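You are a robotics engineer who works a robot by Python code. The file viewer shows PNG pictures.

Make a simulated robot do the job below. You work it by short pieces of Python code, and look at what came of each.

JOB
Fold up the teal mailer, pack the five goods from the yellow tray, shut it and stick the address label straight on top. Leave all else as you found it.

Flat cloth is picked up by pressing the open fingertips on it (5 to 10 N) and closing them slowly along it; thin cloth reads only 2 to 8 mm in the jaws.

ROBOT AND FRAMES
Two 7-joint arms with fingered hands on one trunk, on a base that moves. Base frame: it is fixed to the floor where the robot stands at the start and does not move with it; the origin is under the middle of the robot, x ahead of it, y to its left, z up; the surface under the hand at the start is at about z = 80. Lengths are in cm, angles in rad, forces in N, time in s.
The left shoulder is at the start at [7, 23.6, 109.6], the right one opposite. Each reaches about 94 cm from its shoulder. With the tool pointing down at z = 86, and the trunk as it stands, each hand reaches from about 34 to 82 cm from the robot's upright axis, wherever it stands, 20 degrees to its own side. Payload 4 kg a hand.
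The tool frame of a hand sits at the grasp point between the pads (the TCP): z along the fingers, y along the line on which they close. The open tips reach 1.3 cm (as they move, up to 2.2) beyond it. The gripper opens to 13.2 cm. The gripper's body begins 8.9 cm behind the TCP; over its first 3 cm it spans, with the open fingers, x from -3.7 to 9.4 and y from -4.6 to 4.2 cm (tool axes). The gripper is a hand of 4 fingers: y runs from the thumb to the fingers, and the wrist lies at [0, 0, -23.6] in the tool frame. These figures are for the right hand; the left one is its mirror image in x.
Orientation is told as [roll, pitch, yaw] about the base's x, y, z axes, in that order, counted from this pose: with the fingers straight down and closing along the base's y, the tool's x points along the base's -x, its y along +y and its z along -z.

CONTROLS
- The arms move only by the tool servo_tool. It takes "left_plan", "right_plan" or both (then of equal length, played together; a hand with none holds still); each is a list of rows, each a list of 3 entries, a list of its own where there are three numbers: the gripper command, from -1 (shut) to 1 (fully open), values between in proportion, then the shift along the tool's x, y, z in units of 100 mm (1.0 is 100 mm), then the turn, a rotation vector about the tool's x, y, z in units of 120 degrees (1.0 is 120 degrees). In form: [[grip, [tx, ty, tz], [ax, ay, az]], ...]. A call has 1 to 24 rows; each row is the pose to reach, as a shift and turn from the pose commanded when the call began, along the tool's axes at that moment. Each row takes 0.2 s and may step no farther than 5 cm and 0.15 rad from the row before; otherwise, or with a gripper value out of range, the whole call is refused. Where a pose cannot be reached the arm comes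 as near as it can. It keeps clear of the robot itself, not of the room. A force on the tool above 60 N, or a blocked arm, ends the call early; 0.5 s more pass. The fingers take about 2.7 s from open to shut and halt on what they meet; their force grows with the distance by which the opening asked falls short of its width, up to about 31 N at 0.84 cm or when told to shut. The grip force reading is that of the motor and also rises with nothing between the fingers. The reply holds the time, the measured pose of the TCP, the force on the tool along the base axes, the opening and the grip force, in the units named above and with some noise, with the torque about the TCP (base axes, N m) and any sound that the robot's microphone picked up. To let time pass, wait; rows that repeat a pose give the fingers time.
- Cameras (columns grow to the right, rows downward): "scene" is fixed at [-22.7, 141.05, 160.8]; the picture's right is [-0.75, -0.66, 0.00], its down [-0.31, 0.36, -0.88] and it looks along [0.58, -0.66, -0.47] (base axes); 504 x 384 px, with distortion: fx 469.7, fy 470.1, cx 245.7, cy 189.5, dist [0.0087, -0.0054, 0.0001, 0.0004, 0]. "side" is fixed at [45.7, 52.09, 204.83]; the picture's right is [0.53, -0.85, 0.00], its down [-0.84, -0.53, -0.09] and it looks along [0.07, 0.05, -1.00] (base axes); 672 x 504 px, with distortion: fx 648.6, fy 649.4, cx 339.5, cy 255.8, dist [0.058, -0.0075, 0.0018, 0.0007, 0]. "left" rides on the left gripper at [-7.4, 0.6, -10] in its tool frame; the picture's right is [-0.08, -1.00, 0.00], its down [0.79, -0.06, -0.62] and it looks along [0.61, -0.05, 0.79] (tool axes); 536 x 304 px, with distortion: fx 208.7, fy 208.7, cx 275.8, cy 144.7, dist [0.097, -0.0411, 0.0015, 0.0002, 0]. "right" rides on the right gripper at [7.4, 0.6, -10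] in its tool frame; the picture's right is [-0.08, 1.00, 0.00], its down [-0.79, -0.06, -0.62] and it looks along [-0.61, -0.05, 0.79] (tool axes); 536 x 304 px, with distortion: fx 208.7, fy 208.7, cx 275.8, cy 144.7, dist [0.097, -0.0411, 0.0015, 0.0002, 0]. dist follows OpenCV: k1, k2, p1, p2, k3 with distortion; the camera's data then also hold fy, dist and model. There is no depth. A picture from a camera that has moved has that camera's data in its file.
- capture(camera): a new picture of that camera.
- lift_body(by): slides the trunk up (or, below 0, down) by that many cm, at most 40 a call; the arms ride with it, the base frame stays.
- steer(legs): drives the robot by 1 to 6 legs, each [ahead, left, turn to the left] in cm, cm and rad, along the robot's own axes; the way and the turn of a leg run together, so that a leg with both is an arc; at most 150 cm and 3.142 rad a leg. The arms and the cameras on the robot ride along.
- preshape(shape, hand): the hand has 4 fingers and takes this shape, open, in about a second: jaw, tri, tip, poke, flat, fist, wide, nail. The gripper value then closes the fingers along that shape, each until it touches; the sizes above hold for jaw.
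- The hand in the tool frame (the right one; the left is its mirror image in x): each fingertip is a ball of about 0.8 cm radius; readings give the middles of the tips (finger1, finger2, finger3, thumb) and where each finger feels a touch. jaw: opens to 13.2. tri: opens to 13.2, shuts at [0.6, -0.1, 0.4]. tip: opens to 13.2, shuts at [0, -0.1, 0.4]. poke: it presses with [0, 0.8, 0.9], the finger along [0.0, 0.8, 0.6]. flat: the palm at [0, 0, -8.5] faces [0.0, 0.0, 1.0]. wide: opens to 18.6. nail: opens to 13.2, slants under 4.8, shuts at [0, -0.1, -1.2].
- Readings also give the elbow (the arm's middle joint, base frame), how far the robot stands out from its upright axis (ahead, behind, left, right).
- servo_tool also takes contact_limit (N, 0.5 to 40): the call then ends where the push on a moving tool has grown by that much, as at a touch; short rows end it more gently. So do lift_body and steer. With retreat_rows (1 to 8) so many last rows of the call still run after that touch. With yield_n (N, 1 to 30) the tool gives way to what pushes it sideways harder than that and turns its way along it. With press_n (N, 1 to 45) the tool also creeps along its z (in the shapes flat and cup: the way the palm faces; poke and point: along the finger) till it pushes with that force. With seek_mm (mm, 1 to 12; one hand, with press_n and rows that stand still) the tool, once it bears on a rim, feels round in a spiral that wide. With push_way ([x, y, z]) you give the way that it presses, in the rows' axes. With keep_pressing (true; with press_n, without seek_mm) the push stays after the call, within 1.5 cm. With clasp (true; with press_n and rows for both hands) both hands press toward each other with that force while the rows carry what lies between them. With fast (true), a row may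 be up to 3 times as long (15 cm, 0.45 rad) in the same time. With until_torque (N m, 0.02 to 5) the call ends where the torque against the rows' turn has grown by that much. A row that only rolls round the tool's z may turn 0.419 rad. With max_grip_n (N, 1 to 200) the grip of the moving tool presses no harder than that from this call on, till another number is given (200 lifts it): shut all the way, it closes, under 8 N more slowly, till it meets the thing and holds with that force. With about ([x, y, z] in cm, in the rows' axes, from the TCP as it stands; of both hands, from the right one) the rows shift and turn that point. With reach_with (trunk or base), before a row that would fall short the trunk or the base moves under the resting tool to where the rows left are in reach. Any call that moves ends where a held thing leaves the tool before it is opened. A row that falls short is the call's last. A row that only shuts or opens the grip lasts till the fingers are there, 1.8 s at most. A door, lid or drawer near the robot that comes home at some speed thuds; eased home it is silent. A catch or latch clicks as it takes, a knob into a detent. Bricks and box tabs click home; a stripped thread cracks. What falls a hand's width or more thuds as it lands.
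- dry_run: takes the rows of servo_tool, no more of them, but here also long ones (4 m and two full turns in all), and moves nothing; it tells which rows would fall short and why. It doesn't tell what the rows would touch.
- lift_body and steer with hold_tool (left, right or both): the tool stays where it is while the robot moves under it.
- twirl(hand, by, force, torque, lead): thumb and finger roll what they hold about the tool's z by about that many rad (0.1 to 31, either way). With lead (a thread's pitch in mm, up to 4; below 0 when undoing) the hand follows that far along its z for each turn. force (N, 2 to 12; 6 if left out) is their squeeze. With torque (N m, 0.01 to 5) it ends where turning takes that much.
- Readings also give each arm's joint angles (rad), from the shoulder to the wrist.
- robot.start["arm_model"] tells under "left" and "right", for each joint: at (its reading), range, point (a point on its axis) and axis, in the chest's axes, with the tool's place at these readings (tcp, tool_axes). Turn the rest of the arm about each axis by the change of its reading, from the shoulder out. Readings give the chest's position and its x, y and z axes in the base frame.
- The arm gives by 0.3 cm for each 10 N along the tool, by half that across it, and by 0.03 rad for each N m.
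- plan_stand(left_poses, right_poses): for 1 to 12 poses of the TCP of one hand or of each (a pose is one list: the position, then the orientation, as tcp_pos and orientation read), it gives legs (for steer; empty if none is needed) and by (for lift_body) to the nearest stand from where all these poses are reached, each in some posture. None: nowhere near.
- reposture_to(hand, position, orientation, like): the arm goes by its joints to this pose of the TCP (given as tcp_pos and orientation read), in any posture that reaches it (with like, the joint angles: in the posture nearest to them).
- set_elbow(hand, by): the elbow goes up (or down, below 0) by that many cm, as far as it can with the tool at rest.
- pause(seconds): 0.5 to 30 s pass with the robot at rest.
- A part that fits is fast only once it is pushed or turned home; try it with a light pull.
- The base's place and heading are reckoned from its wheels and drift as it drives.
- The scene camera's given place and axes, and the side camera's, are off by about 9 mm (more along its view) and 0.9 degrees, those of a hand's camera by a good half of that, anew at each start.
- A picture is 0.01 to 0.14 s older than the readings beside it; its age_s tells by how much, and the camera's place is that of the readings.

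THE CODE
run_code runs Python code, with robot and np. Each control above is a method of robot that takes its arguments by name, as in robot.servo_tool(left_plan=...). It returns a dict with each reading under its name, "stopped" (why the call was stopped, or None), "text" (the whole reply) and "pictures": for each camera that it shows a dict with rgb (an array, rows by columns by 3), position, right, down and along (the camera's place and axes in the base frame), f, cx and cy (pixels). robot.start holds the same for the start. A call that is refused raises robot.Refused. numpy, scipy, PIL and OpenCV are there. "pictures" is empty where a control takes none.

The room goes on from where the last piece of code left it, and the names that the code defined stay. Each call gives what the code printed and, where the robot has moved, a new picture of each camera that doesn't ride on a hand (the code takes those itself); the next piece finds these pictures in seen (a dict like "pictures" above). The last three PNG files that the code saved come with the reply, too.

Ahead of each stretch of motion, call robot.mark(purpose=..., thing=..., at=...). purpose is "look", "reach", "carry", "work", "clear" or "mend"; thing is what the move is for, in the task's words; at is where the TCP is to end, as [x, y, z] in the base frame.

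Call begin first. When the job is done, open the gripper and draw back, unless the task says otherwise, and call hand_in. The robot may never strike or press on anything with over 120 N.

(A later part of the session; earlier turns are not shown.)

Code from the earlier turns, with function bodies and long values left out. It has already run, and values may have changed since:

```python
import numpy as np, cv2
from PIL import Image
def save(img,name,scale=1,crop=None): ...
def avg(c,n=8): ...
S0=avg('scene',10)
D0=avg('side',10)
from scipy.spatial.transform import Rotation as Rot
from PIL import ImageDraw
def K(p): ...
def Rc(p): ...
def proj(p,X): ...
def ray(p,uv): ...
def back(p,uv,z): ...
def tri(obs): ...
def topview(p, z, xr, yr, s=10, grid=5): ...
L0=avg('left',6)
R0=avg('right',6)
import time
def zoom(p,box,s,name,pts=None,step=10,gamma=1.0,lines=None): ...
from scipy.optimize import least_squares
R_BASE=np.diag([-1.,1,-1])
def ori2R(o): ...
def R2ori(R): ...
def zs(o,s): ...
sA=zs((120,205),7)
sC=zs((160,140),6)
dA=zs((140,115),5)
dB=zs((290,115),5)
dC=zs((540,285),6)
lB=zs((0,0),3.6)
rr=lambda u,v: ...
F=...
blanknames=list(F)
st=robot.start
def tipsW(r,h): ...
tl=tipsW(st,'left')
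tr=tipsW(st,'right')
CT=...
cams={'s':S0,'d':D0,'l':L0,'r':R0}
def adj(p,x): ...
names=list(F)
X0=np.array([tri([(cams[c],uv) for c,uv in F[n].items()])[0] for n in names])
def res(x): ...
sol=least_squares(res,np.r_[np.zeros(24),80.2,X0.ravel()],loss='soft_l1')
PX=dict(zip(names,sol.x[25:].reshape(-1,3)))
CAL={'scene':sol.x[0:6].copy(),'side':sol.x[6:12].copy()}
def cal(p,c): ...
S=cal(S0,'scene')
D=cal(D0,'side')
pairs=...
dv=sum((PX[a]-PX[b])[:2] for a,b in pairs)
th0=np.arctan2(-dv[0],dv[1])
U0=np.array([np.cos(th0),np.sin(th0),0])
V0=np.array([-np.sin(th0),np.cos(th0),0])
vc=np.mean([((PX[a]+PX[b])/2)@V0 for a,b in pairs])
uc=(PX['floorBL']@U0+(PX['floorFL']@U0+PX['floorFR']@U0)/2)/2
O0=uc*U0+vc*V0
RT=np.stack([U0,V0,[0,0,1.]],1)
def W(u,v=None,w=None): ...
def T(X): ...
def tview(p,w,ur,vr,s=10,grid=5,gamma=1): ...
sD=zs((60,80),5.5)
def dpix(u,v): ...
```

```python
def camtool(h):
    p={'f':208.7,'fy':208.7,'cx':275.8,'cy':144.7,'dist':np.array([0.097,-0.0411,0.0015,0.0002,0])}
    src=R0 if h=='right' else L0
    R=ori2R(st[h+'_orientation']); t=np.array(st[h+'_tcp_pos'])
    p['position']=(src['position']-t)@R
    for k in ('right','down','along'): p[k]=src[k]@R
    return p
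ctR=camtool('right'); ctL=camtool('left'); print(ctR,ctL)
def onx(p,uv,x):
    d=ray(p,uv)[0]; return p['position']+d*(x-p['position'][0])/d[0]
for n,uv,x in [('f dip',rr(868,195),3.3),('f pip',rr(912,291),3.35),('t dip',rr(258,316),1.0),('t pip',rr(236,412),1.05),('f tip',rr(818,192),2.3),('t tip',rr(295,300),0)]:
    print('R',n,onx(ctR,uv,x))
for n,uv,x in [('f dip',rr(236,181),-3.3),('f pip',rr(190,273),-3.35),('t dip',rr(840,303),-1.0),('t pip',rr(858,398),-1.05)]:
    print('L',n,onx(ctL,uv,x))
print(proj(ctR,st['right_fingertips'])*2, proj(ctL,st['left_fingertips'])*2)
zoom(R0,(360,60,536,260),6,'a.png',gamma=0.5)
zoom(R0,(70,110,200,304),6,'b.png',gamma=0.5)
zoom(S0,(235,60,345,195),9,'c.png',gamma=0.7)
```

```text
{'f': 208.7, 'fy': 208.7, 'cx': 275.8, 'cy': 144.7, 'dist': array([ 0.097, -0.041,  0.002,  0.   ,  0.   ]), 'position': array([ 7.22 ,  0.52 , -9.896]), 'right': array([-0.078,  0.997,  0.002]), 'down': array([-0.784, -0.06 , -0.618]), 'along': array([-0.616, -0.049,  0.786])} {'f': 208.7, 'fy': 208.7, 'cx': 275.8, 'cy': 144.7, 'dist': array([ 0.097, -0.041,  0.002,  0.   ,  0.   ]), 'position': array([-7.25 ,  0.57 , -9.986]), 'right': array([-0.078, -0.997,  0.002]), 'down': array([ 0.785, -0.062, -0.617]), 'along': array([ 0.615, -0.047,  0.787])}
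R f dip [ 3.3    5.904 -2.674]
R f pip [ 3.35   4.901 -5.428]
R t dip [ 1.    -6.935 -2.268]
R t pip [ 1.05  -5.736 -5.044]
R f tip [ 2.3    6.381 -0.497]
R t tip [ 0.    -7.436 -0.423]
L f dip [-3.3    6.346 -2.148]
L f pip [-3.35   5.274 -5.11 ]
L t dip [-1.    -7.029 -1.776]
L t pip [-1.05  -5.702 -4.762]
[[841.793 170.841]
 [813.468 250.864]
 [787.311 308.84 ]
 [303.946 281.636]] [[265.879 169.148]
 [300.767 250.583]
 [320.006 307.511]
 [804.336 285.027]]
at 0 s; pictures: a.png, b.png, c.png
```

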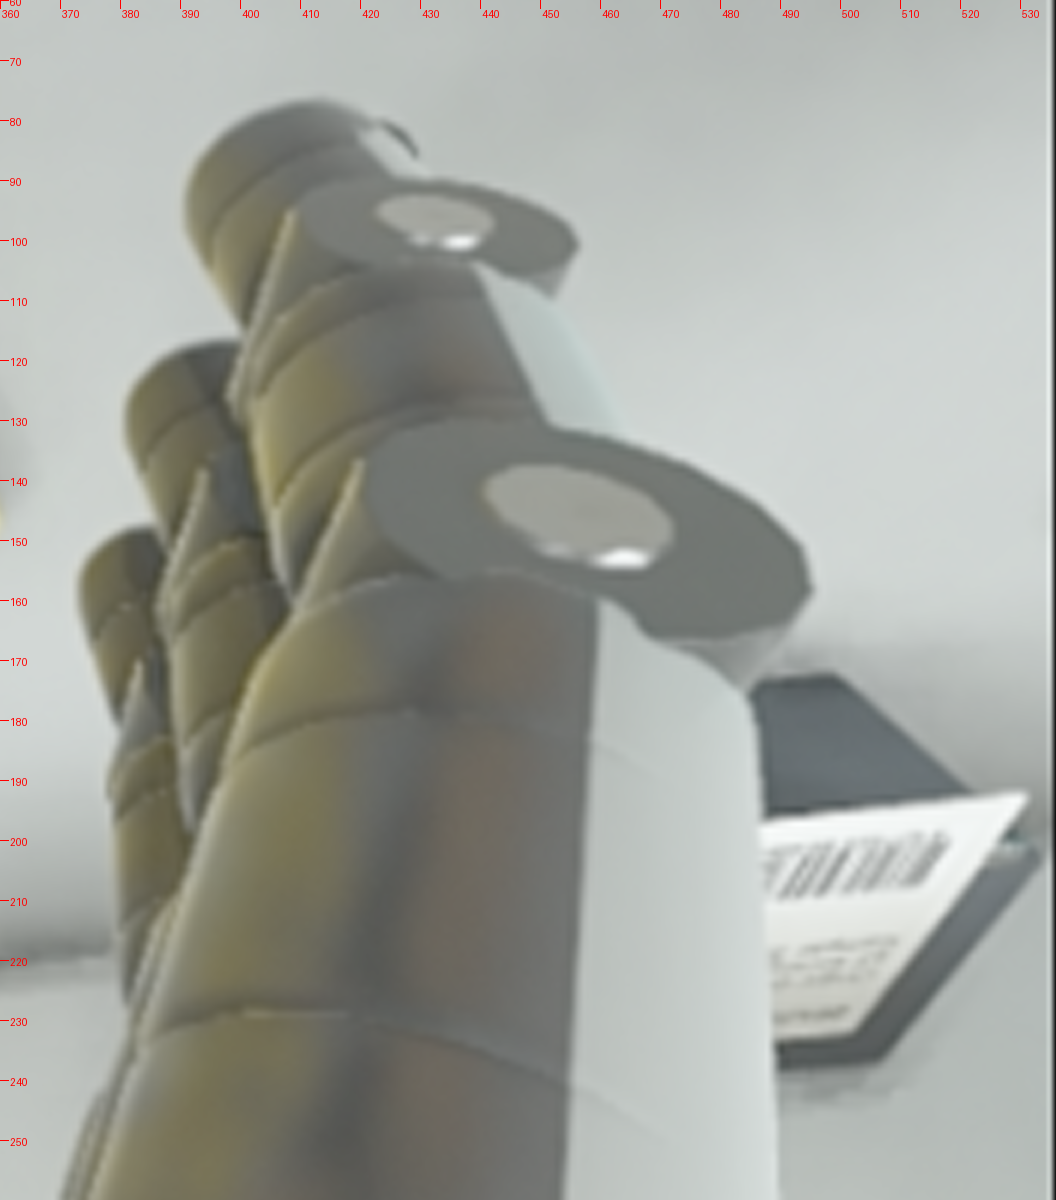

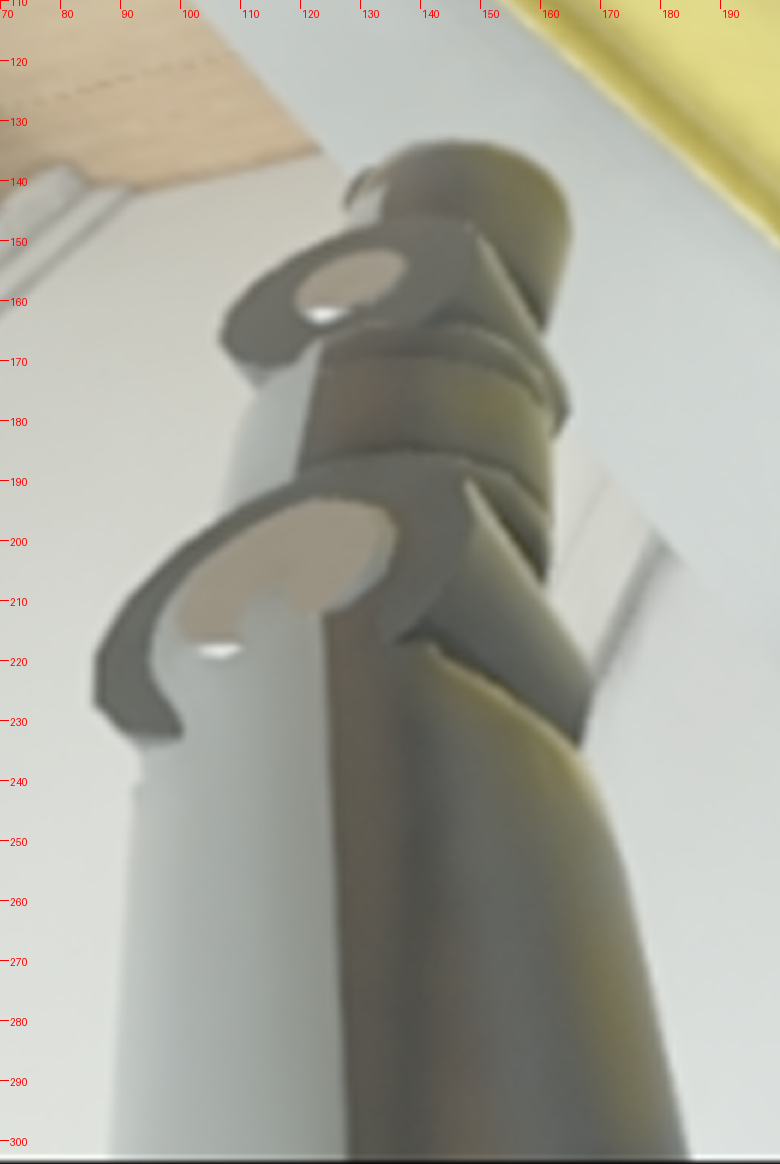

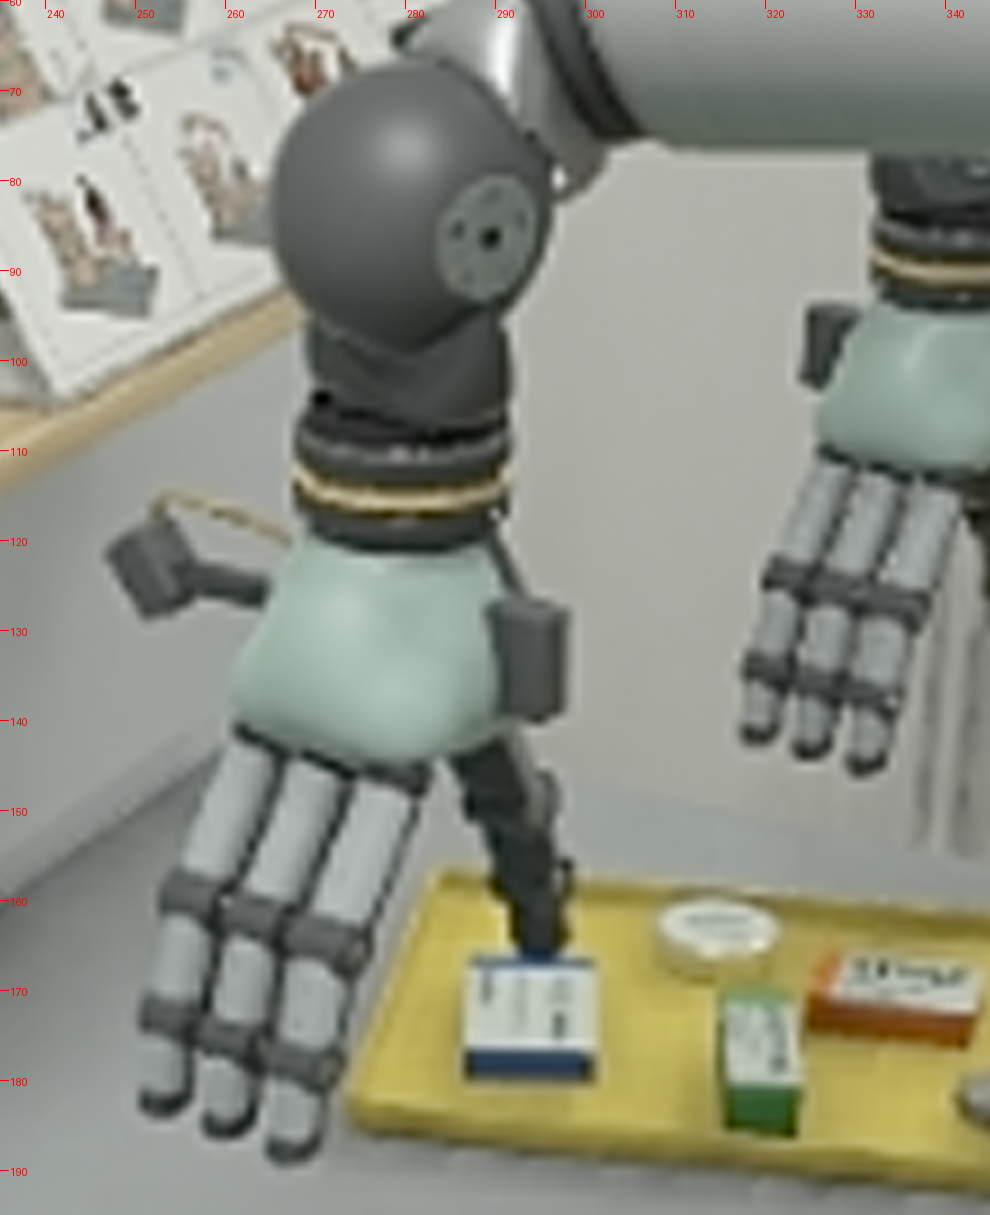

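```python
AM=robot.start['arm_model']
ARM={}
for h in ('left','right'):
    m=AM[h]; ax=np.array(m['axis']); ax/=np.linalg.norm(ax,axis=1,keepdims=True)
    TA=np.array(m['tool_axes']); 
    ARM[h]=dict(at=np.array(m['at']),lo=np.array(m['range'])[:,0],hi=np.array(m['range'])[:,1],pt=np.array(m['point']),ax=ax,tcp=np.array(m['tcp']),R=TA)
CA=np.array(st['chest axes']); print(CA)
for h in ARM:
    Rw=ori2R(st[h+'_orientation'])
    print(h,np.abs(CA.T@ARM[h]['R'].T-Rw).max(),np.abs(CA@ARM[h]['R'].T-Rw).max(),np.abs(CA.T@ARM[h]['R']-Rw).max(),np.abs(CA@ARM[h]['R']-Rw).max())
    print(np.array(st['chest position'])+CA.T@ARM[h]['tcp'],np.array(st['chest position'])+CA@ARM[h]['tcp'],st[h+'_tcp_pos'])
def rodr(a,t):
    Kx=np.array([[0,-a[2],a[1]],[a[2],0,-a[0]],[-a[1],a[0],0]]); return np.eye(3)+np.sin(t)*Kx+(1-np.cos(t))*Kx@Kx
def fk(h,q):
    A=ARM[h]; R=np.eye(3); t=np.zeros(3); P=[]; Z=[]
    for i in range(7):
        P.append(R@A['pt'][i]+t); Z.append(R@A['ax'][i])
        Ri=rodr(A['ax'][i],q[i]-A['at'][i]); t=t+R@(A['pt'][i]-Ri@A['pt'][i]); R=R@Ri
    return R@A['tcp']+t,R@A['R'].T,np.array(P),np.array(Z)
for h in ARM:
    p,R,P,Z=fk(h,np.clip(np.zeros(7),-9,9)); print(h,p,'\n',R,'\n',P,'\n',Z)
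```

```text
[[ 1.     0.    -0.003]
 [ 0.     1.    -0.002]
 [ 0.003  0.002  1.   ]]
left 0.0043001786666669334 0.010699989666679684 0.006700010333320316 0.007500309500013026
[ 44.452  50.195 106.789] [ 44.468  50.205 107.251] [44.86, 50.48, 106.53]
right 0.0044003586666669335 0.010799997666667685 0.006800002333332317 0.005200637833334342
[ 53.972   3.704 100.632] [ 54.028   3.736 100.988] [54.13, 3.9, 100.43]
left [  6.948  23.516 -94.137] 
 [[-0.     1.     0.003]
 [ 1.    -0.     0.002]
 [ 0.002  0.003 -1.   ]] 
 [[  6.65   16.03    0.08 ]
 [  6.65   23.35    0.09 ]
 [  6.686  23.368 -10.333]
 [  9.902  23.413 -34.638]
 [  6.851  23.46  -62.663]
 [  6.88   23.473 -70.506]
 [  6.892  23.482 -76.007]] 
 [[ 0.    -1.    -0.002]
 [ 1.     0.     0.003]
 [-0.003 -0.002  1.   ]
 [ 0.    -1.    -0.002]
 [ 1.     0.     0.003]
 [-0.    -1.    -0.002]
 [-0.003 -0.002  1.   ]]
right [  6.956 -23.578 -94.237] 
 [[-0.     1.     0.003]
 [ 1.     0.     0.002]
 [ 0.002  0.003 -1.   ]] 
 [[  6.65  -16.42    0.02 ]
 [  6.653 -23.75    0.005]
 [  6.685 -23.728 -10.409]
 [  9.899 -23.68  -34.722]
 [  6.856 -23.634 -62.75 ]
 [  6.882 -23.616 -70.606]
 [  6.902 -23.612 -76.107]] 
 [[ 0.    -1.    -0.002]
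 [-1.    -0.    -0.003]
 [ 0.003  0.002 -1.   ]
 [ 0.    -1.    -0.002]
 [-1.     0.    -0.003]
 [-0.    -1.    -0.002]
 [ 0.003  0.002 -1.   ]]
at 0 s; pictures: none, as the robot has not moved
```

```python
def nrm(a): a=np.asarray(a,float); return a/np.linalg.norm(a)
def frame(z,y=None,x=None):
    z=nrm(z)
    if y is not None:
        y=np.asarray(y,float); y=nrm(y-z*(y@z)); x=np.cross(y,z)
    else:
        x=np.asarray(x,float); x=nrm(x-z*(x@z)); y=np.cross(z,x)
    return np.stack([x,y,z],1)
def Rz(a): return rodr(np.array([0,0,1.]),a)
def Ry(a): return rodr(np.array([0,1.,0]),a)
def Rx(a): return rodr(np.array([1.,0,0]),a)
rad=np.radians
def logR(R): return cv2.Rodrigues(R)[0].ravel()
def ik(h,p,R,q0,it=40,pull=0.05):
    A=ARM[h]; q=np.array(q0,float); mid=(A['lo']+A['hi'])/2; half=(A['hi']-A['lo'])/2
    for k in range(it):
        pp,RR,P,Z=fk(h,q)
        e=np.r_[(p-pp)/30,logR(R@RR.T)]
        if np.abs(e).max()<1e-3 and k>2: break
        J=np.r_[np.cross(Z,pp-P).T/30,Z.T]
        w=np.ones(7)
        for _ in range(3):
            Jw=J*w; Ji=Jw.T@np.linalg.inv(Jw@Jw.T+1e-3*np.eye(6))
            g=-pull*((q-mid)/half)**5*(k<it-8)
            dq=w*(Ji@e+(np.eye(7)-Ji@Jw)@g)
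            bad=((q+dq>A['hi']-.01)&(dq>0))|((q+dq<A['lo']+.01)&(dq<0))
            if not (bad&(w>0)).any(): break
            w[bad]=0
        dq*=min(1,0.4/max(np.abs(dq).max(),1e-9)); q=np.clip(q+dq,A['lo'],A['hi'])
    pp,RR,P,Z=fk(h,q)
    return q,np.linalg.norm(p-pp)+30*np.linalg.norm(logR(R@RR.T))
def margin(h,q): A=ARM[h]; return np.minimum(q-A['lo'],A['hi']-q)
rng=np.random.default_rng(0)
def ikall(h,p,R,n=12):
    A=ARM[h]; out=[]
    for i in range(n):
        q,e=ik(h,p,R,rng.uniform(A['lo'],A['hi']),60,0.15)
        if e<0.2: out.append(q)
    return out
def toChest(stand,p,R):
    u,v,hd,cz=stand; M=Rz(hd); return M.T@(np.asarray(p)-np.array([u,v,cz])),M.T@R
def fromChest(stand,P):
    u,v,hd,cz=stand; return np.asarray(P)@Rz(hd).T+np.array([u,v,cz])
B=np.array([-12,17,0.])
def backpose(t,B=B): return B+[7.75+7.8*np.cos(t),10.8,.15+7.8*np.sin(t)],frame([0,-1,0],x=[-np.cos(t),0,-np.sin(t)])
def frontpose(t,B=B): return B+[-7.75-6.3*np.cos(t),10.8,.15+6.3*np.sin(t)],frame([0,-1,0],x=[np.cos(t),0,-np.sin(t)])
def sidepose(sg,p,sl,B=B): return B+[p[0],sg*p[1],p[2]],frame([0,-sg*np.sin(sl),-np.cos(sl)],y=[0,-sg*np.cos(sl),np.sin(sl)])
def earpose(sg,v,B=B): return B+[0,sg*v,4],frame([0,-sg*np.cos(.4),-np.sin(.4)],y=[1,0,0])
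Lposes=[backpose(rad(a)) for a in (0,40,80,115,90)]+[frontpose(rad(a)) for a in (90,45,0,60,115)]+[earpose(1,17),earpose(1,10)]+[sidepose(1,(0,33,-5),rad(35)),sidepose(1,(0,28,9),rad(20)),sidepose(1,(0,20,15),0),sidepose(1,(0,11,3),0)]
def track(h,stand,poses,q0):
    q=q0; out=[]
    for p,R in poses:
        q,e=ik(h,*toChest(stand,p,R),q,40,0.15); out.append((q,e))
    return out
t0=time.time()
for stand in [(-54,17,0,30),(-54,10,0,30),(-50,10,0,30),(-50,17,0,40),(-54,10,0,40),(-52,20,-.2,30),(-52,10,0,20)]:
    sols=ikall('left',*toChest(stand,*Lposes[0]),8)
    print(stand,len(sols))
    for q0 in sols[:3]:
        o=track('left',stand,Lposes,q0)
        print('  ',q0.round(2),'err',np.round([e for q,e in o],0).astype(int),'elb v max',max(fromChest(stand,fk('left',q)[2][3])[1] for q,e in o).round(0))
print(time.time()-t0)
```

```text
(-54, 17, 0, 30) 3
   [ 0.89  0.8  -1.19  1.25 -0.58  1.09 -2.51] err [ 0  0  6 26  9 19 36 44 37 16 20 23 52 40 32 34] elb v max 68.0
   [ 0.83  0.74 -1.01  1.18 -0.87  1.04 -2.71] err [ 0  0  6 26  9 19 36 43 36 16 20 23 52 41 32 34] elb v max 68.0
   [ 1.08  0.84 -1.67  1.29  0.16  1.12 -1.99] err [ 0  0 11 27 12 21 37 42 28 27 22 26 62 50 47 56] elb v max 69.0
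(-54, 10, 0, 30) 1
   [ 0.95  0.86 -1.29  1.14 -0.62  1.26 -2.56] err [ 0  0  0 22  3 13 32 38 28 12 15 19 52 41 32 34] elb v max 66.0
(-50, 10, 0, 30) 3
   [ 0.79  0.94 -1.07  1.3  -0.78  1.16 -2.68] err [ 0  0  9 27 11 18 34 40 24 22 23 29 68 58 55 66] elb v max 68.0
   [ 1.24  0.9  -2.16  1.26  0.94  1.13 -1.49] err [ 0  0 12 32  9 19 42 39 28 14 18 22 58 51 44 45] elb v max 67.0
   [ 1.24  0.89 -2.19  1.25  0.99  1.12 -1.45] err [ 0  0 18 33  9 19 42 40 28 14 18 22 58 51 44 45] elb v max 67.0
(-50, 17, 0, 40) 1
   [ 0.76  0.53 -0.94  0.76 -1.36  1.02  2.93] err [0 0 0 0 0 0 0 0 0 0 0 0 0 0 0 0] elb v max 74.0
(-54, 10, 0, 40) 1
   [ 0.77  0.43 -1.43  0.36  1.03  1.72 -1.28] err [ 0  0  0 23  0 12 38 51 29  3 12 15 65 69 75 68] elb v max 63.0
(-52, 20, -0.2, 30) 3
   [ 0.5   1.06 -0.88  1.55 -0.4   0.96 -2.4 ] err [ 0  0 20 39 24 27 42 64 46 24 29 33 64 49 53 54] elb v max 75.0
   [ 1.21  1.08 -2.07  1.52  0.65  0.93 -1.79] err [ 0  0 13 28 17 29 48 45 34 19 25 28 54 42 35 37] elb v max 70.0
   [ 0.37  0.96 -0.58  1.51 -0.75  0.91 -2.6 ] err [ 0  0 16 33 19 25 38 45 31 49 32 39 60 38 39 53] elb v max 75.0
(-52, 10, 0, 20) 4
   [ 0.77  0.9  -0.69  1.36 -1.13  1.01 -2.67] err [ 0  0  8 15 11 19 28 35 29 32 19 22 75 67 57 55] elb v max 67.0
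   [ 1.38  1.06 -1.95  1.49  0.45  1.14 -1.67] err [ 0  0 10 16  9 19 31 30 27 15 17 21 70 63 56 55] elb v max 68.0
   [ 1.57  0.92 -2.4   1.38  1.06  1.04 -1.28] err [ 0  0 11 27 14 20 25 27 21  9 20 24 70 63 59 61] elb v max 68.0
8.553597927093506
at 0 s; pictures: none, as the robot has not moved
```

```python
Lc=adj(L0,sol.x[12:18])
def plane(p,a,b):
    d=ray(p,[a,b]); n=nrm(np.cross(d[0],d[1])); return n,n@p['position']
def isect(pl1,pl2,z):
    A=np.array([pl1[0][:2],pl2[0][:2]]); b=np.array([pl1[1]-pl1[0][2]*z,pl2[1]-pl2[0][2]*z]); return T(np.r_[np.linalg.solve(A,b),z])
p1=plane(D,(0,210),(85,235.5)); p2=plane(Lc,lB(0,247),lB(128,197))
for z in (10,30,50): print(isect(p1,p2,z))
print(T(back(D,[(104,237)],0)),T(back(D,[(85,236),(25,366)],8)))
zoom(L0,(0,0,220,304),4,'a.png',step=20)
# floor seen by the left camera
tv=tview(Lc,-80,(-260,20),(-120,120),4,grid=20); tv.save('b.png')
```

```text
[ -7.578  67.347 -70.   ]
[ -7.599  67.704 -50.   ]
[ -7.62   68.061 -30.   ]
[[ -6.492  69.254 -80.   ]] [[ -8.132  71.593 -72.   ]
 [-50.074  71.644 -72.   ]]
at 0 s; pictures: a.png, b.png
```

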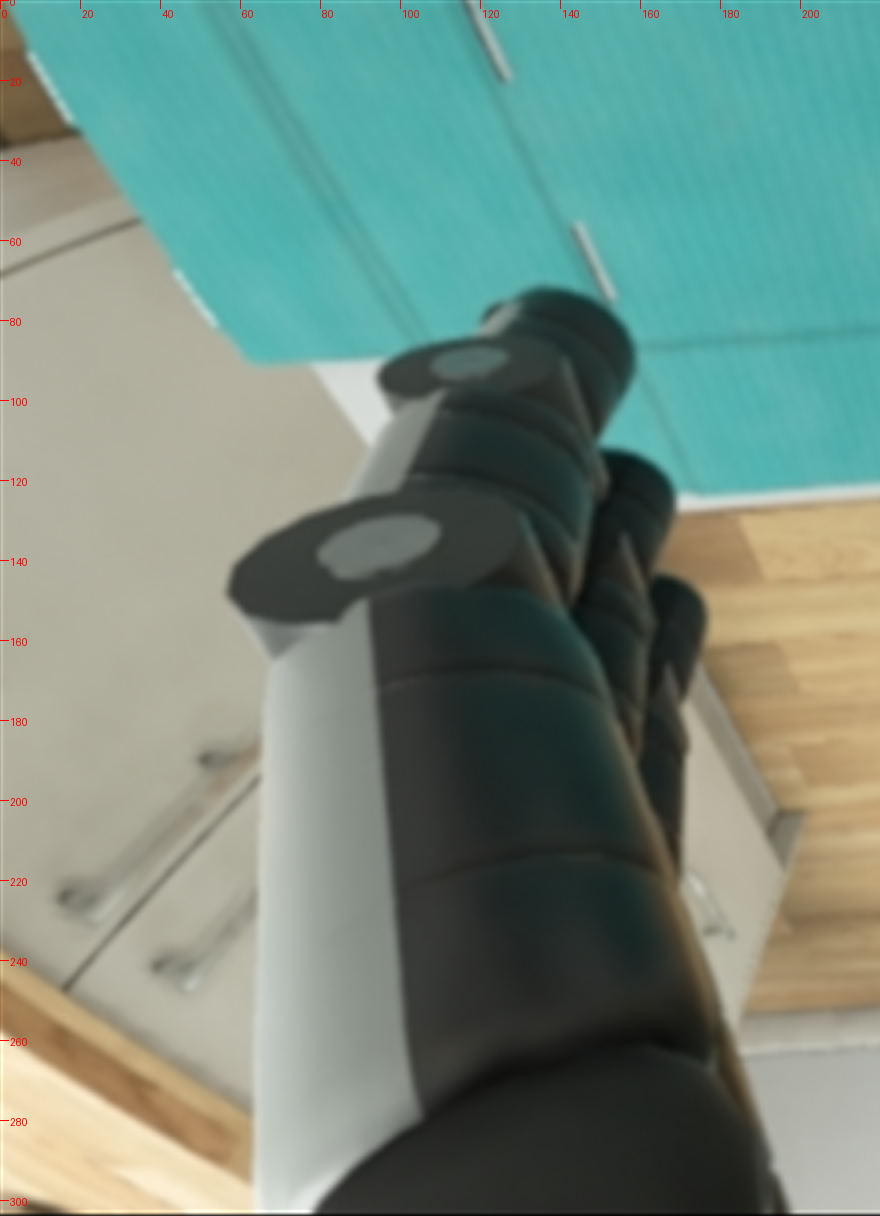

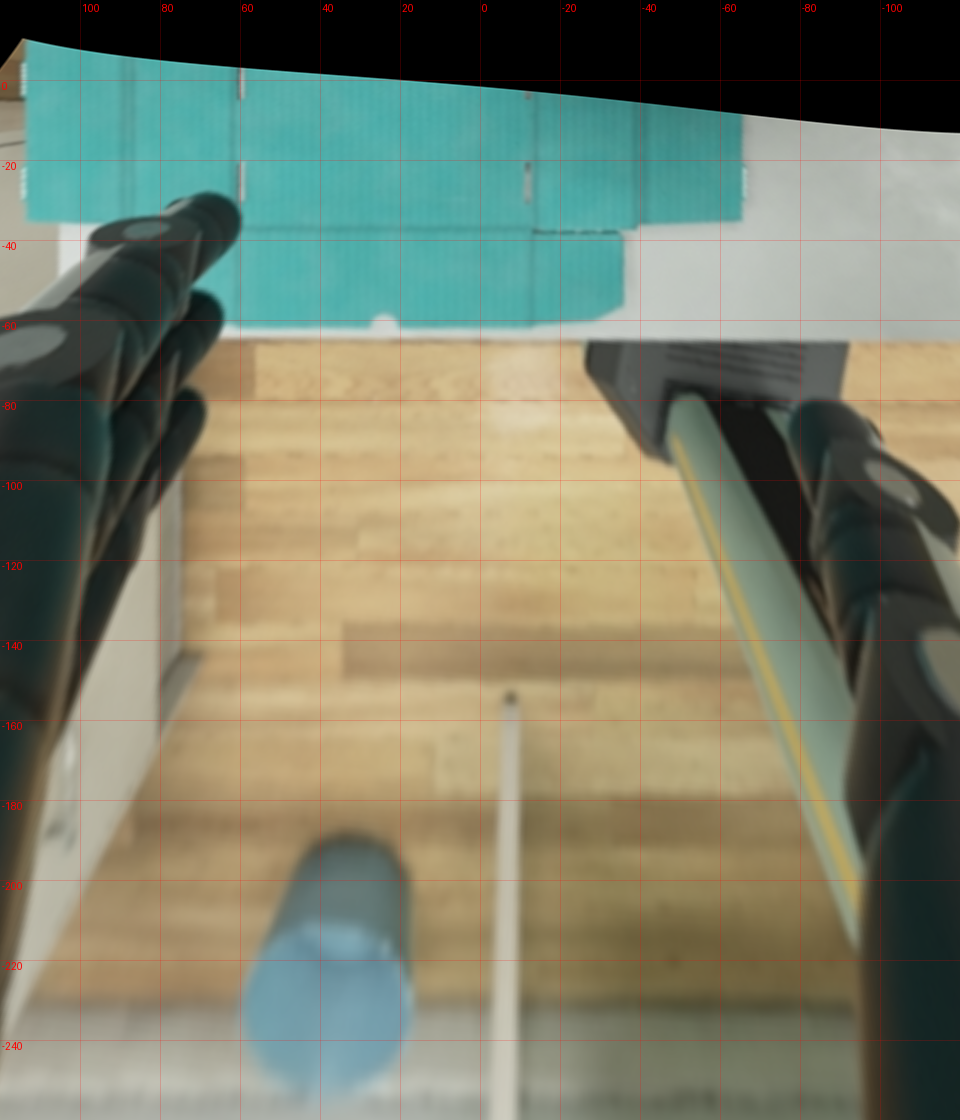

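```python
d=ray(Lc,[(20,247),(50,268)])@RT; o=T(Lc['position']); print([o+x*(68.5-o[1])/x[1] for x in d])
# analytic IK: all postures for one pose, by the roll joint
def geo(h):
    p,R,P,Z=fk(h,np.zeros(7)); return p,R,P,Z
G={h:geo(h) for h in ARM}
from scipy.optimize import brentq
def ik_all(h,p,R,n7=48):
    sg=1 if h=='left' else -1
    S=np.array([6.65,23.4 if h=='left' else -23.7,0.05]); A=ARM[h]
    z=R[:,2]; W6=p-23.62*z; out=[]
    q6s=np.linspace(-2.0,2.0,41)
    for q7 in np.linspace(-3,3,n7):
        # frame after joint 6 (zero pose: x fwd, y left, z up)
        M6=R@G[h][1].round().T@Rz(-q7*sg)
        a6=M6[:,1]
        zs_=np.cos(q6s)[:,None]*M6[:,2]+np.sin(q6s)[:,None]*M6[:,0]
        xs_=np.cos(q6s)[:,None]*M6[:,0]-np.sin(q6s)[:,None]*M6[:,2]
        W5=W6+7.85*zs_; dd=S-W5; L=np.linalg.norm(dd,axis=1)
        a=np.hypot(34.73,3.25); b=np.hypot(28.03,3.05)
        c=(L*L+b*b-a*a)/(2*L*b)
        ang=np.arccos(np.clip(c,-1,1))+np.arctan2(3.05,28.03)
        f=np.einsum('ij,ij->i',dd,xs_)/L-np.sin(ang)
        ok=np.abs(c)<1
        for i in np.where((f[:-1]*f[1:]<0)&ok[:-1]&ok[1:])[0]:
            t=f[i]/(f[i]-f[i+1]); q6=q6s[i]+t*(q6s[i+1]-q6s[i])
            M5=M6@Ry(q6); w5=W6+7.85*M5[:,2]; dv=M5.T@(S-w5); Ln=np.linalg.norm(dv)
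            an=np.arccos(np.clip((Ln*Ln+b*b-a*a)/(2*Ln*b),-1,1))+np.arctan2(3.05,28.03)
            s_=np.sign(np.cos(an))
            phi=np.arctan2(-dv[1]*s_,dv[2]*s_); q5=-phi*sg
            if abs(q5)>1.466: continue
            M4=M5@Rx(phi)
            q4=np.pi-np.arccos(np.clip((a*a+b*b-Ln*Ln)/(2*a*b),-1,1))+np.arctan2(3.05,28.03)+np.arctan2(3.25,34.73)
            M3=M4@Ry(q4)
            e=Rot.from_matrix(M3).as_euler('YXZ')
            for e1,e2,e3 in (e,(e[0]+np.pi,np.pi-e[1],e[2]+np.pi)):
                wrap=lambda x,lo:(x-lo)%(2*np.pi)+lo
                q=np.array([wrap(-e1,-2.2),wrap(e2*sg,-2),wrap(e3*sg,-np.pi),q4,q5,q6,q7])
                if (q>=A['lo']).all() and (q<=A['hi']).all(): out.append(q)
    return np.array(out).reshape(-1,7)
for h in ARM:
    p,R,P,Z=fk(h,ARM[h]['at']); t0=time.time(); Q=ik_all(h,p,R); print(h,len(Q),time.time()-t0)
    for q in Q[::2]:
        pp,RR,_,_=fk(h,q); print(q.round(2),np.linalg.norm(pp-p).round(2),np.linalg.norm(logR(R@RR.T)).round(3))
```

```text
[array([-49.34 ,  68.5  ,   4.587]), array([-62.108,  68.5  ,   4.833])]
left 7 0.026599645614624023
[-0.15  2.53  0.03  1.6  -1.29  0.93 -2.87] 0.26 0.004
[ 2.85  0.06  2.37  1.73  0.38  1.13 -1.98] 0.27 0.004
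[ 2.71 -0.02  2.15  1.68  0.85  1.07 -1.72] 0.28 0.004
[ 2.47 -0.08  1.84  1.58  1.38  0.89 -1.47] 0.31 0.004
right 6 0.013846158981323242
[ 2.25 -0.05 -1.93  1.24 -1.45  0.76  1.21] 0.25 0.004
[ 2.44 -0.09 -2.22  1.38 -1.    0.98  1.47] 0.26 0.004
[ 2.56 -0.15 -2.42  1.45 -0.6   1.06  1.72] 0.24 0.004
at 0 s; pictures: none, as the robot has not moved
```

```python
def interp(poses,dp=4,da=0.25):
    out=[poses[0]]
    for (p0,R0_),(p1,R1_) in zip(poses[:-1],poses[1:]):
        r=logR(R0_.T@R1_); n=max(1,int(np.ceil(max(np.linalg.norm(p1-p0)/dp,np.linalg.norm(r)/da))))
        for i in range(1,n+1): out.append((p0+(p1-p0)*i/n,R0_@cv2.Rodrigues(r*i/n)[0]))
    return out
def bestpath(h,stand,poses,jump=0.75,n7=60,vmax=62,verbose=False):
    A=ARM[h]; prev=None; hist=[]
    for k,(p,R) in enumerate(poses):
        Q=ik_all(h,*toChest(stand,p,R),n7)
        if len(Q)==0: return None,k
        m=np.minimum(Q-A['lo'],A['hi']-Q).min(1)
        if prev is None: sc=m; bp=None
        else:
            dist=np.abs(Q[:,None]-prev[0][None]).max(2)
            c=np.where(dist<jump,prev[1][None]-0.001*dist,-9); bp=c.argmax(1); sc=np.minimum(m,c.max(1))
            if sc.max()<-5: return None,k
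        prev=(Q,sc); hist.append((Q,bp))
    i=sc.argmax(); best=sc[i]; path=[]
    for Q,bp in hist[::-1]:
        path.append(Q[i]); i=bp[i] if bp is not None else 0
    return best,np.array(path[::-1])
def boxed(poses,B,psi): return [(B+Rz(psi)@p,Rz(psi)@R) for p,R in poses]
Z3=np.zeros(3)
def backp(t,roll): return np.array([7.75+7.5*np.cos(t),10.8,.15+7.5*np.sin(t)]),frame([0,-1,0],x=[-np.cos(roll),0,-np.sin(roll)])
seqB=[backp(rad(a),rad(r)) for a,r in ((0,45),(40,65),(80,90),(115,115))]
seqF=[frontpose(rad(a),Z3) for a in (0,60,115)]
seqE=[earpose(1,17,Z3),earpose(1,10,Z3)]
seqS=[sidepose(1,(0,33,-5),rad(35),Z3),sidepose(1,(0,28,9),rad(20),Z3),sidepose(1,(0,20,15),0,Z3),sidepose(1,(0,11,3),0,Z3)]
for psi in (0,rad(20)):
  for stand in [(u,v,0,cz) for u in (-50,-56) for v in (0,12) for cz in (30,40,50)]:
    o=[]
    for s in (seqB,seqF,seqE,seqS):
        b,path=bestpath('left',stand,interp(boxed(s,B,psi)),n7=40)
        o.append('--' if b is None else f'{b:.2f}/{max(fromChest(stand,fk("left",q)[2][3])[1] for q in path):.0f}')
    print(round(psi,2),stand,o)
```

```text
0 (-50, 0, 0, 30) ['0.46/57', '0.26/58', '0.54/58', '--']
0 (-50, 0, 0, 40) ['0.31/56', '0.70/58', '0.60/58', '--']
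0 (-50, 0, 0, 50) ['--', '0.60/55', '0.81/56', '--']
0 (-50, 12, 0, 30) ['0.31/67', '0.26/69', '0.34/70', '--']
0 (-50, 12, 0, 40) ['0.46/65', '0.53/68', '0.55/69', '--']
0 (-50, 12, 0, 50) ['0.15/63', '0.77/65', '0.80/67', '--']
0 (-56, 0, 0, 30) ['0.31/56', '0.46/58', '0.50/57', '0.13/54']
0 (-56, 0, 0, 40) ['--', '0.69/57', '0.67/56', '--']
0 (-56, 0, 0, 50) ['--', '0.55/54', '0.80/54', '--']
0 (-56, 12, 0, 30) ['0.35/64', '0.40/68', '0.53/69', '--']
0 (-56, 12, 0, 40) ['0.43/63', '0.62/67', '0.70/68', '--']
0 (-56, 12, 0, 50) ['--', '0.77/64', '0.85/65', '0.06/67']
0.35 (-50, 0, 0, 30) ['0.31/54', '0.10/58', '0.26/56', '--']
0.35 (-50, 0, 0, 40) ['0.46/56', '0.15/50', '0.43/58', '--']
0.35 (-50, 0, 0, 50) ['0.46/54', '0.62/56', '0.69/58', '--']
0.35 (-50, 12, 0, 30) ['0.21/63', '--', '0.04/68', '--']
0.35 (-50, 12, 0, 40) ['0.46/67', '0.25/66', '0.26/66', '--']
0.35 (-50, 12, 0, 50) ['0.62/64', '0.63/66', '0.54/69', '--']
0.35 (-56, 0, 0, 30) ['0.31/54', '0.10/54', '0.37/58', '0.01/57']
0.35 (-56, 0, 0, 40) ['0.46/56', '0.32/54', '0.45/56', '--']
0.35 (-56, 0, 0, 50) ['--', '0.77/55', '0.81/57', '--']
0.35 (-56, 12, 0, 30) ['0.29/65', '0.09/70', '0.18/69', '--']
0.35 (-56, 12, 0, 40) ['0.46/65', '0.38/66', '0.39/68', '--']
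0.35 (-56, 12, 0, 50) ['0.62/62', '0.70/65', '0.67/65', '--']
at 0 s; pictures: none, as the robot has not moved
```

```python
for stand in [(-54,5,0,30),(-54,5,0,45),(-54,5,0,60)]:
    print(stand)
    for p,R in boxed(seqS,B,0):
        Q=ik_all('left',*toChest(stand,p,R),60)
        print('  ',p,len(Q))
        for q in Q[np.linspace(0,len(Q)-1,4).astype(int)] if len(Q) else []:
            print('      ',q.round(2),fromChest(stand,fk('left',q)[2][3]).round(0))
```

```text
(-54, 5, 0, 30)
   [-12.  50.  -5.] 18
       [ 1.07  1.43 -1.24  1.49 -1.37  0.56  0.05] [-40.  62.  27.]
       [-0.64  1.99 -0.06  1.64 -0.54  0.86  0.46] [-37.  60.  39.]
       [-0.86  2.41 -0.52  1.63  0.59  0.85  1.07] [-27.  53.  44.]
       [1.9  0.44 2.26 1.47 1.42 0.52 1.47] [-18.  45.  38.]
   [-12.  45.   9.] 8
       [-0.28  1.91  0.28  1.93 -1.25  0.61  0.56] [-41.  61.  41.]
       [-0.19  2.3  -0.17  1.99 -0.63  0.76  0.76] [-40.  55.  52.]
       [2.69 0.3  2.51 2.   0.45 0.79 1.17] [-31.  40.  58.]
       [ 2.2  -0.05  1.98  1.91  1.41  0.54  1.47] [-18.  29.  50.]
   [-12.  37.  15.] 1
       [-0.29  2.41  0.4   2.17 -1.04  0.62  1.07] [-37.  51.  55.]
       [-0.29  2.41  0.4   2.17 -1.04  0.62  1.07] [-37.  51.  55.]
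       [-0.29  2.41  0.4   2.17 -1.04  0.62  1.07] [-37.  51.  55.]
       [-0.29  2.41  0.4   2.17 -1.04  0.62  1.07] [-37.  51.  55.]
   [-12.  28.   3.] 2
       [ 2.36  0.69 -2.45  2.24 -0.97  0.28  1.37] [-26.  49.  49.]
       [ 2.36  0.69 -2.45  2.24 -0.97  0.28  1.37] [-26.  49.  49.]
       [ 2.36  0.69 -2.45  2.24 -0.97  0.28  1.37] [-26.  49.  49.]
       [-0.78  2.46  0.69  2.24 -0.97  0.28  1.37] [-26.  49.  49.]
(-54, 5, 0, 45)
   [-12.  50.  -5.] 8
       [ 0.51  1.12 -0.73  1.1  -1.39  0.32 -0.25] [-37.  59.  32.]
       [ 0.9   1.24 -1.42  1.22 -1.07  0.58 -0.05] [-36.  60.  37.]
       [ 1.33  1.24 -2.07  1.3  -0.76  0.71  0.15] [-34.  60.  40.]
       [1.44 0.5  2.43 1.09 1.43 0.29 1.58] [-18.  47.  39.]
   [-12.  45.   9.] 10
       [ 2.01  1.39 -2.27  1.86 -1.14  0.31  0.46] [-39.  62.  47.]
       [-0.62  2.09  0.01  1.91 -0.59  0.47  0.66] [-35.  58.  57.]
       [-0.74  2.55 -0.38  1.93  0.15  0.52  0.97] [-26.  49.  64.]
       [1.93 0.05 2.19 1.84 1.22 0.27 1.37] [-14.  33.  56.]
   [-12.  37.  15.] 3
       [ 2.34  0.95 -2.53  2.18 -1.1   0.18  1.07] [-30.  56.  58.]
       [ 2.34  0.95 -2.53  2.18 -1.1   0.18  1.07] [-30.  56.  58.]
       [-0.8   2.19  0.61  2.18 -1.1   0.18  1.07] [-30.  56.  58.]
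       [-0.6   2.52  0.19  2.21 -0.64  0.27  1.17] [-29.  48.  67.]
   [-12.  28.   3.] 2
       [ 1.5   0.86 -1.85  2.05 -1.29 -0.19  1.17] [-23.  53.  43.]
       [ 1.5   0.86 -1.85  2.05 -1.29 -0.19  1.17] [-23.  53.  43.]
       [ 1.5   0.86 -1.85  2.05 -1.29 -0.19  1.17] [-23.  53.  43.]
       [ 1.88  0.69 -2.39  2.09 -0.92 -0.07  1.27] [-20.  49.  52.]
(-54, 5, 0, 60)
   [-12.  50.  -5.] 29
       [ 0.5   0.22  1.01  0.71  0.5  -1.67 -3.  ] [-30.  38.  32.]
       [ 0.44  0.26  1.19  0.68 -0.56 -1.66 -2.08] [-32.  40.  31.]
       [ 0.87  0.87 -1.96  0.71 -0.49  0.91  0.15] [-29.  53.  44.]
       [ 0.58  0.27  1.01  0.54  0.8  -1.59  3.  ] [-28.  40.  34.]
   [-12.  45.   9.] 8
       [ 0.25  1.03 -0.36  1.49 -1.43 -0.17  0.05] [-40.  58.  43.]
       [ 0.89  1.26 -1.39  1.59 -1.01  0.14  0.25] [-37.  61.  52.]
       [ 1.65  1.18 -2.42  1.64 -0.64  0.29  0.46] [-32.  60.  59.]
       [ 1.4   0.01  2.08  1.5   1.41 -0.15  1.58] [-13.  31.  53.]
   [-12.  37.  15.] 3
       [ 1.43  1.08 -1.85  1.97 -1.22 -0.22  0.86] [-29.  57.  57.]
       [ 1.43  1.08 -1.85  1.97 -1.22 -0.22  0.86] [-29.  57.  57.]
       [ 1.85  0.93 -2.44  2.   -0.91 -0.1   0.97] [-25.  55.  64.]
       [-1.13  2.41  0.38  2.02 -0.65 -0.03  1.07] [-22.  51.  69.]
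   [-12.  28.   3.] 25
       [ 0.11  0.26 -0.54  1.65  1.46 -1.85 -2.49] [-41.  36.  27.]
       [-0.11  0.03 -0.07  1.8   0.18 -1.7  -1.68] [-48.  29.  25.]
       [-0.   -0.17  0.35  1.72 -1.06 -1.76 -0.86] [-44.  23.  26.]
       [ 1.56  0.52 -2.52  1.78 -0.63 -0.18  1.17] [-16.  44.  57.]
at 0 s; pictures: none, as the robot has not moved
```

```python
def slantR(fw,inw,sg=1):
    # tool z: forward slant fw, inward slant inw (toward -v for the left hand)
    z=nrm([np.tan(fw),-sg*np.tan(inw),-1]); return frame(z,y=[0,1,0])
def famOK(Q): return Q[(Q[:,5]>-1.0)&(Q[:,2]<0.2)&(Q[:,0]>-0.2)] if len(Q) else Q
def marg(h,stand,p,R):
    A=ARM[h]; best=-1
    for Rr in (R,R@Rz(np.pi)):
        Q=ik_all(h,*toChest(stand,p,Rr),70)
        if h=='right' or True: Q=famOK(Q)
        if len(Q): best=max(best,np.minimum(Q-A['lo'],A['hi']-Q)[:,:6].min(1).max())
    return best
for stand in [(-54,5,0,30),(-54,5,0,42),(-62,5,0,36)]:
  for p in ([-12,37,15],[-12,28,3],[-12,5,3]):
    print(stand,p)
    for fw in (0,15,30):
        print('    fw',fw,[round(float(marg('left',stand,np.array(p,float),slantR(rad(fw),rad(i)))),2) for i in (-15,0,15,30)])
```

```text
(-54, 5, 0, 30) [-12, 37, 15]
    fw 0 [0.01, 0.12, 0.23, 0.48]
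    fw 15 [0.11, 0.13, 0.19, 0.31]
    fw 30 [-1.0, -1.0, 0.02, 0.14]
(-54, 5, 0, 30) [-12, 28, 3]
    fw 0 [0.22, 0.28, 0.14, 0.29]
    fw 15 [0.05, -1.0, -1.0, 0.19]
    fw 30 [-1.0, -1.0, -1.0, 0.03]
(-54, 5, 0, 30) [-12, 5, 3]
    fw 0 [0.29, 0.41, 0.42, 0.34]
    fw 15 [0.26, 0.34, 0.25, 0.2]
    fw 30 [0.17, 0.21, 0.12, 0.05]
(-54, 5, 0, 42) [-12, 37, 15]
    fw 0 [0.13, -1.0, 0.21, 0.29]
    fw 15 [0.02, 0.1, -1.0, 0.33]
    fw 30 [-1.0, -1.0, 0.02, 0.17]
(-54, 5, 0, 42) [-12, 28, 3]
    fw 0 [0.18, 0.36, 0.41, 0.49]
    fw 15 [0.08, 0.2, 0.25, 0.33]
    fw 30 [-1.0, 0.09, 0.13, 0.2]
(-54, 5, 0, 42) [-12, 5, 3]
    fw 0 [0.24, 0.38, 0.51, 0.48]
    fw 15 [0.19, 0.4, 0.37, 0.34]
    fw 30 [0.05, 0.2, 0.28, 0.25]
(-62, 5, 0, 36) [-12, 37, 15]
    fw 0 [0.03, 0.19, 0.15, 0.32]
    fw 15 [0.09, 0.2, 0.19, 0.23]
    fw 30 [-1.0, -1.0, 0.26, 0.36]
(-62, 5, 0, 36) [-12, 28, 3]
    fw 0 [0.14, 0.27, 0.37, 0.55]
    fw 15 [0.27, 0.31, 0.4, 0.48]
    fw 30 [0.09, 0.22, 0.26, 0.33]
(-62, 5, 0, 36) [-12, 5, 3]
    fw 0 [0.24, 0.39, 0.53, 0.62]
    fw 15 [0.26, 0.37, 0.53, 0.5]
    fw 30 [0.19, 0.39, 0.39, 0.37]
at 0 s; pictures: none, as the robot has not moved
```

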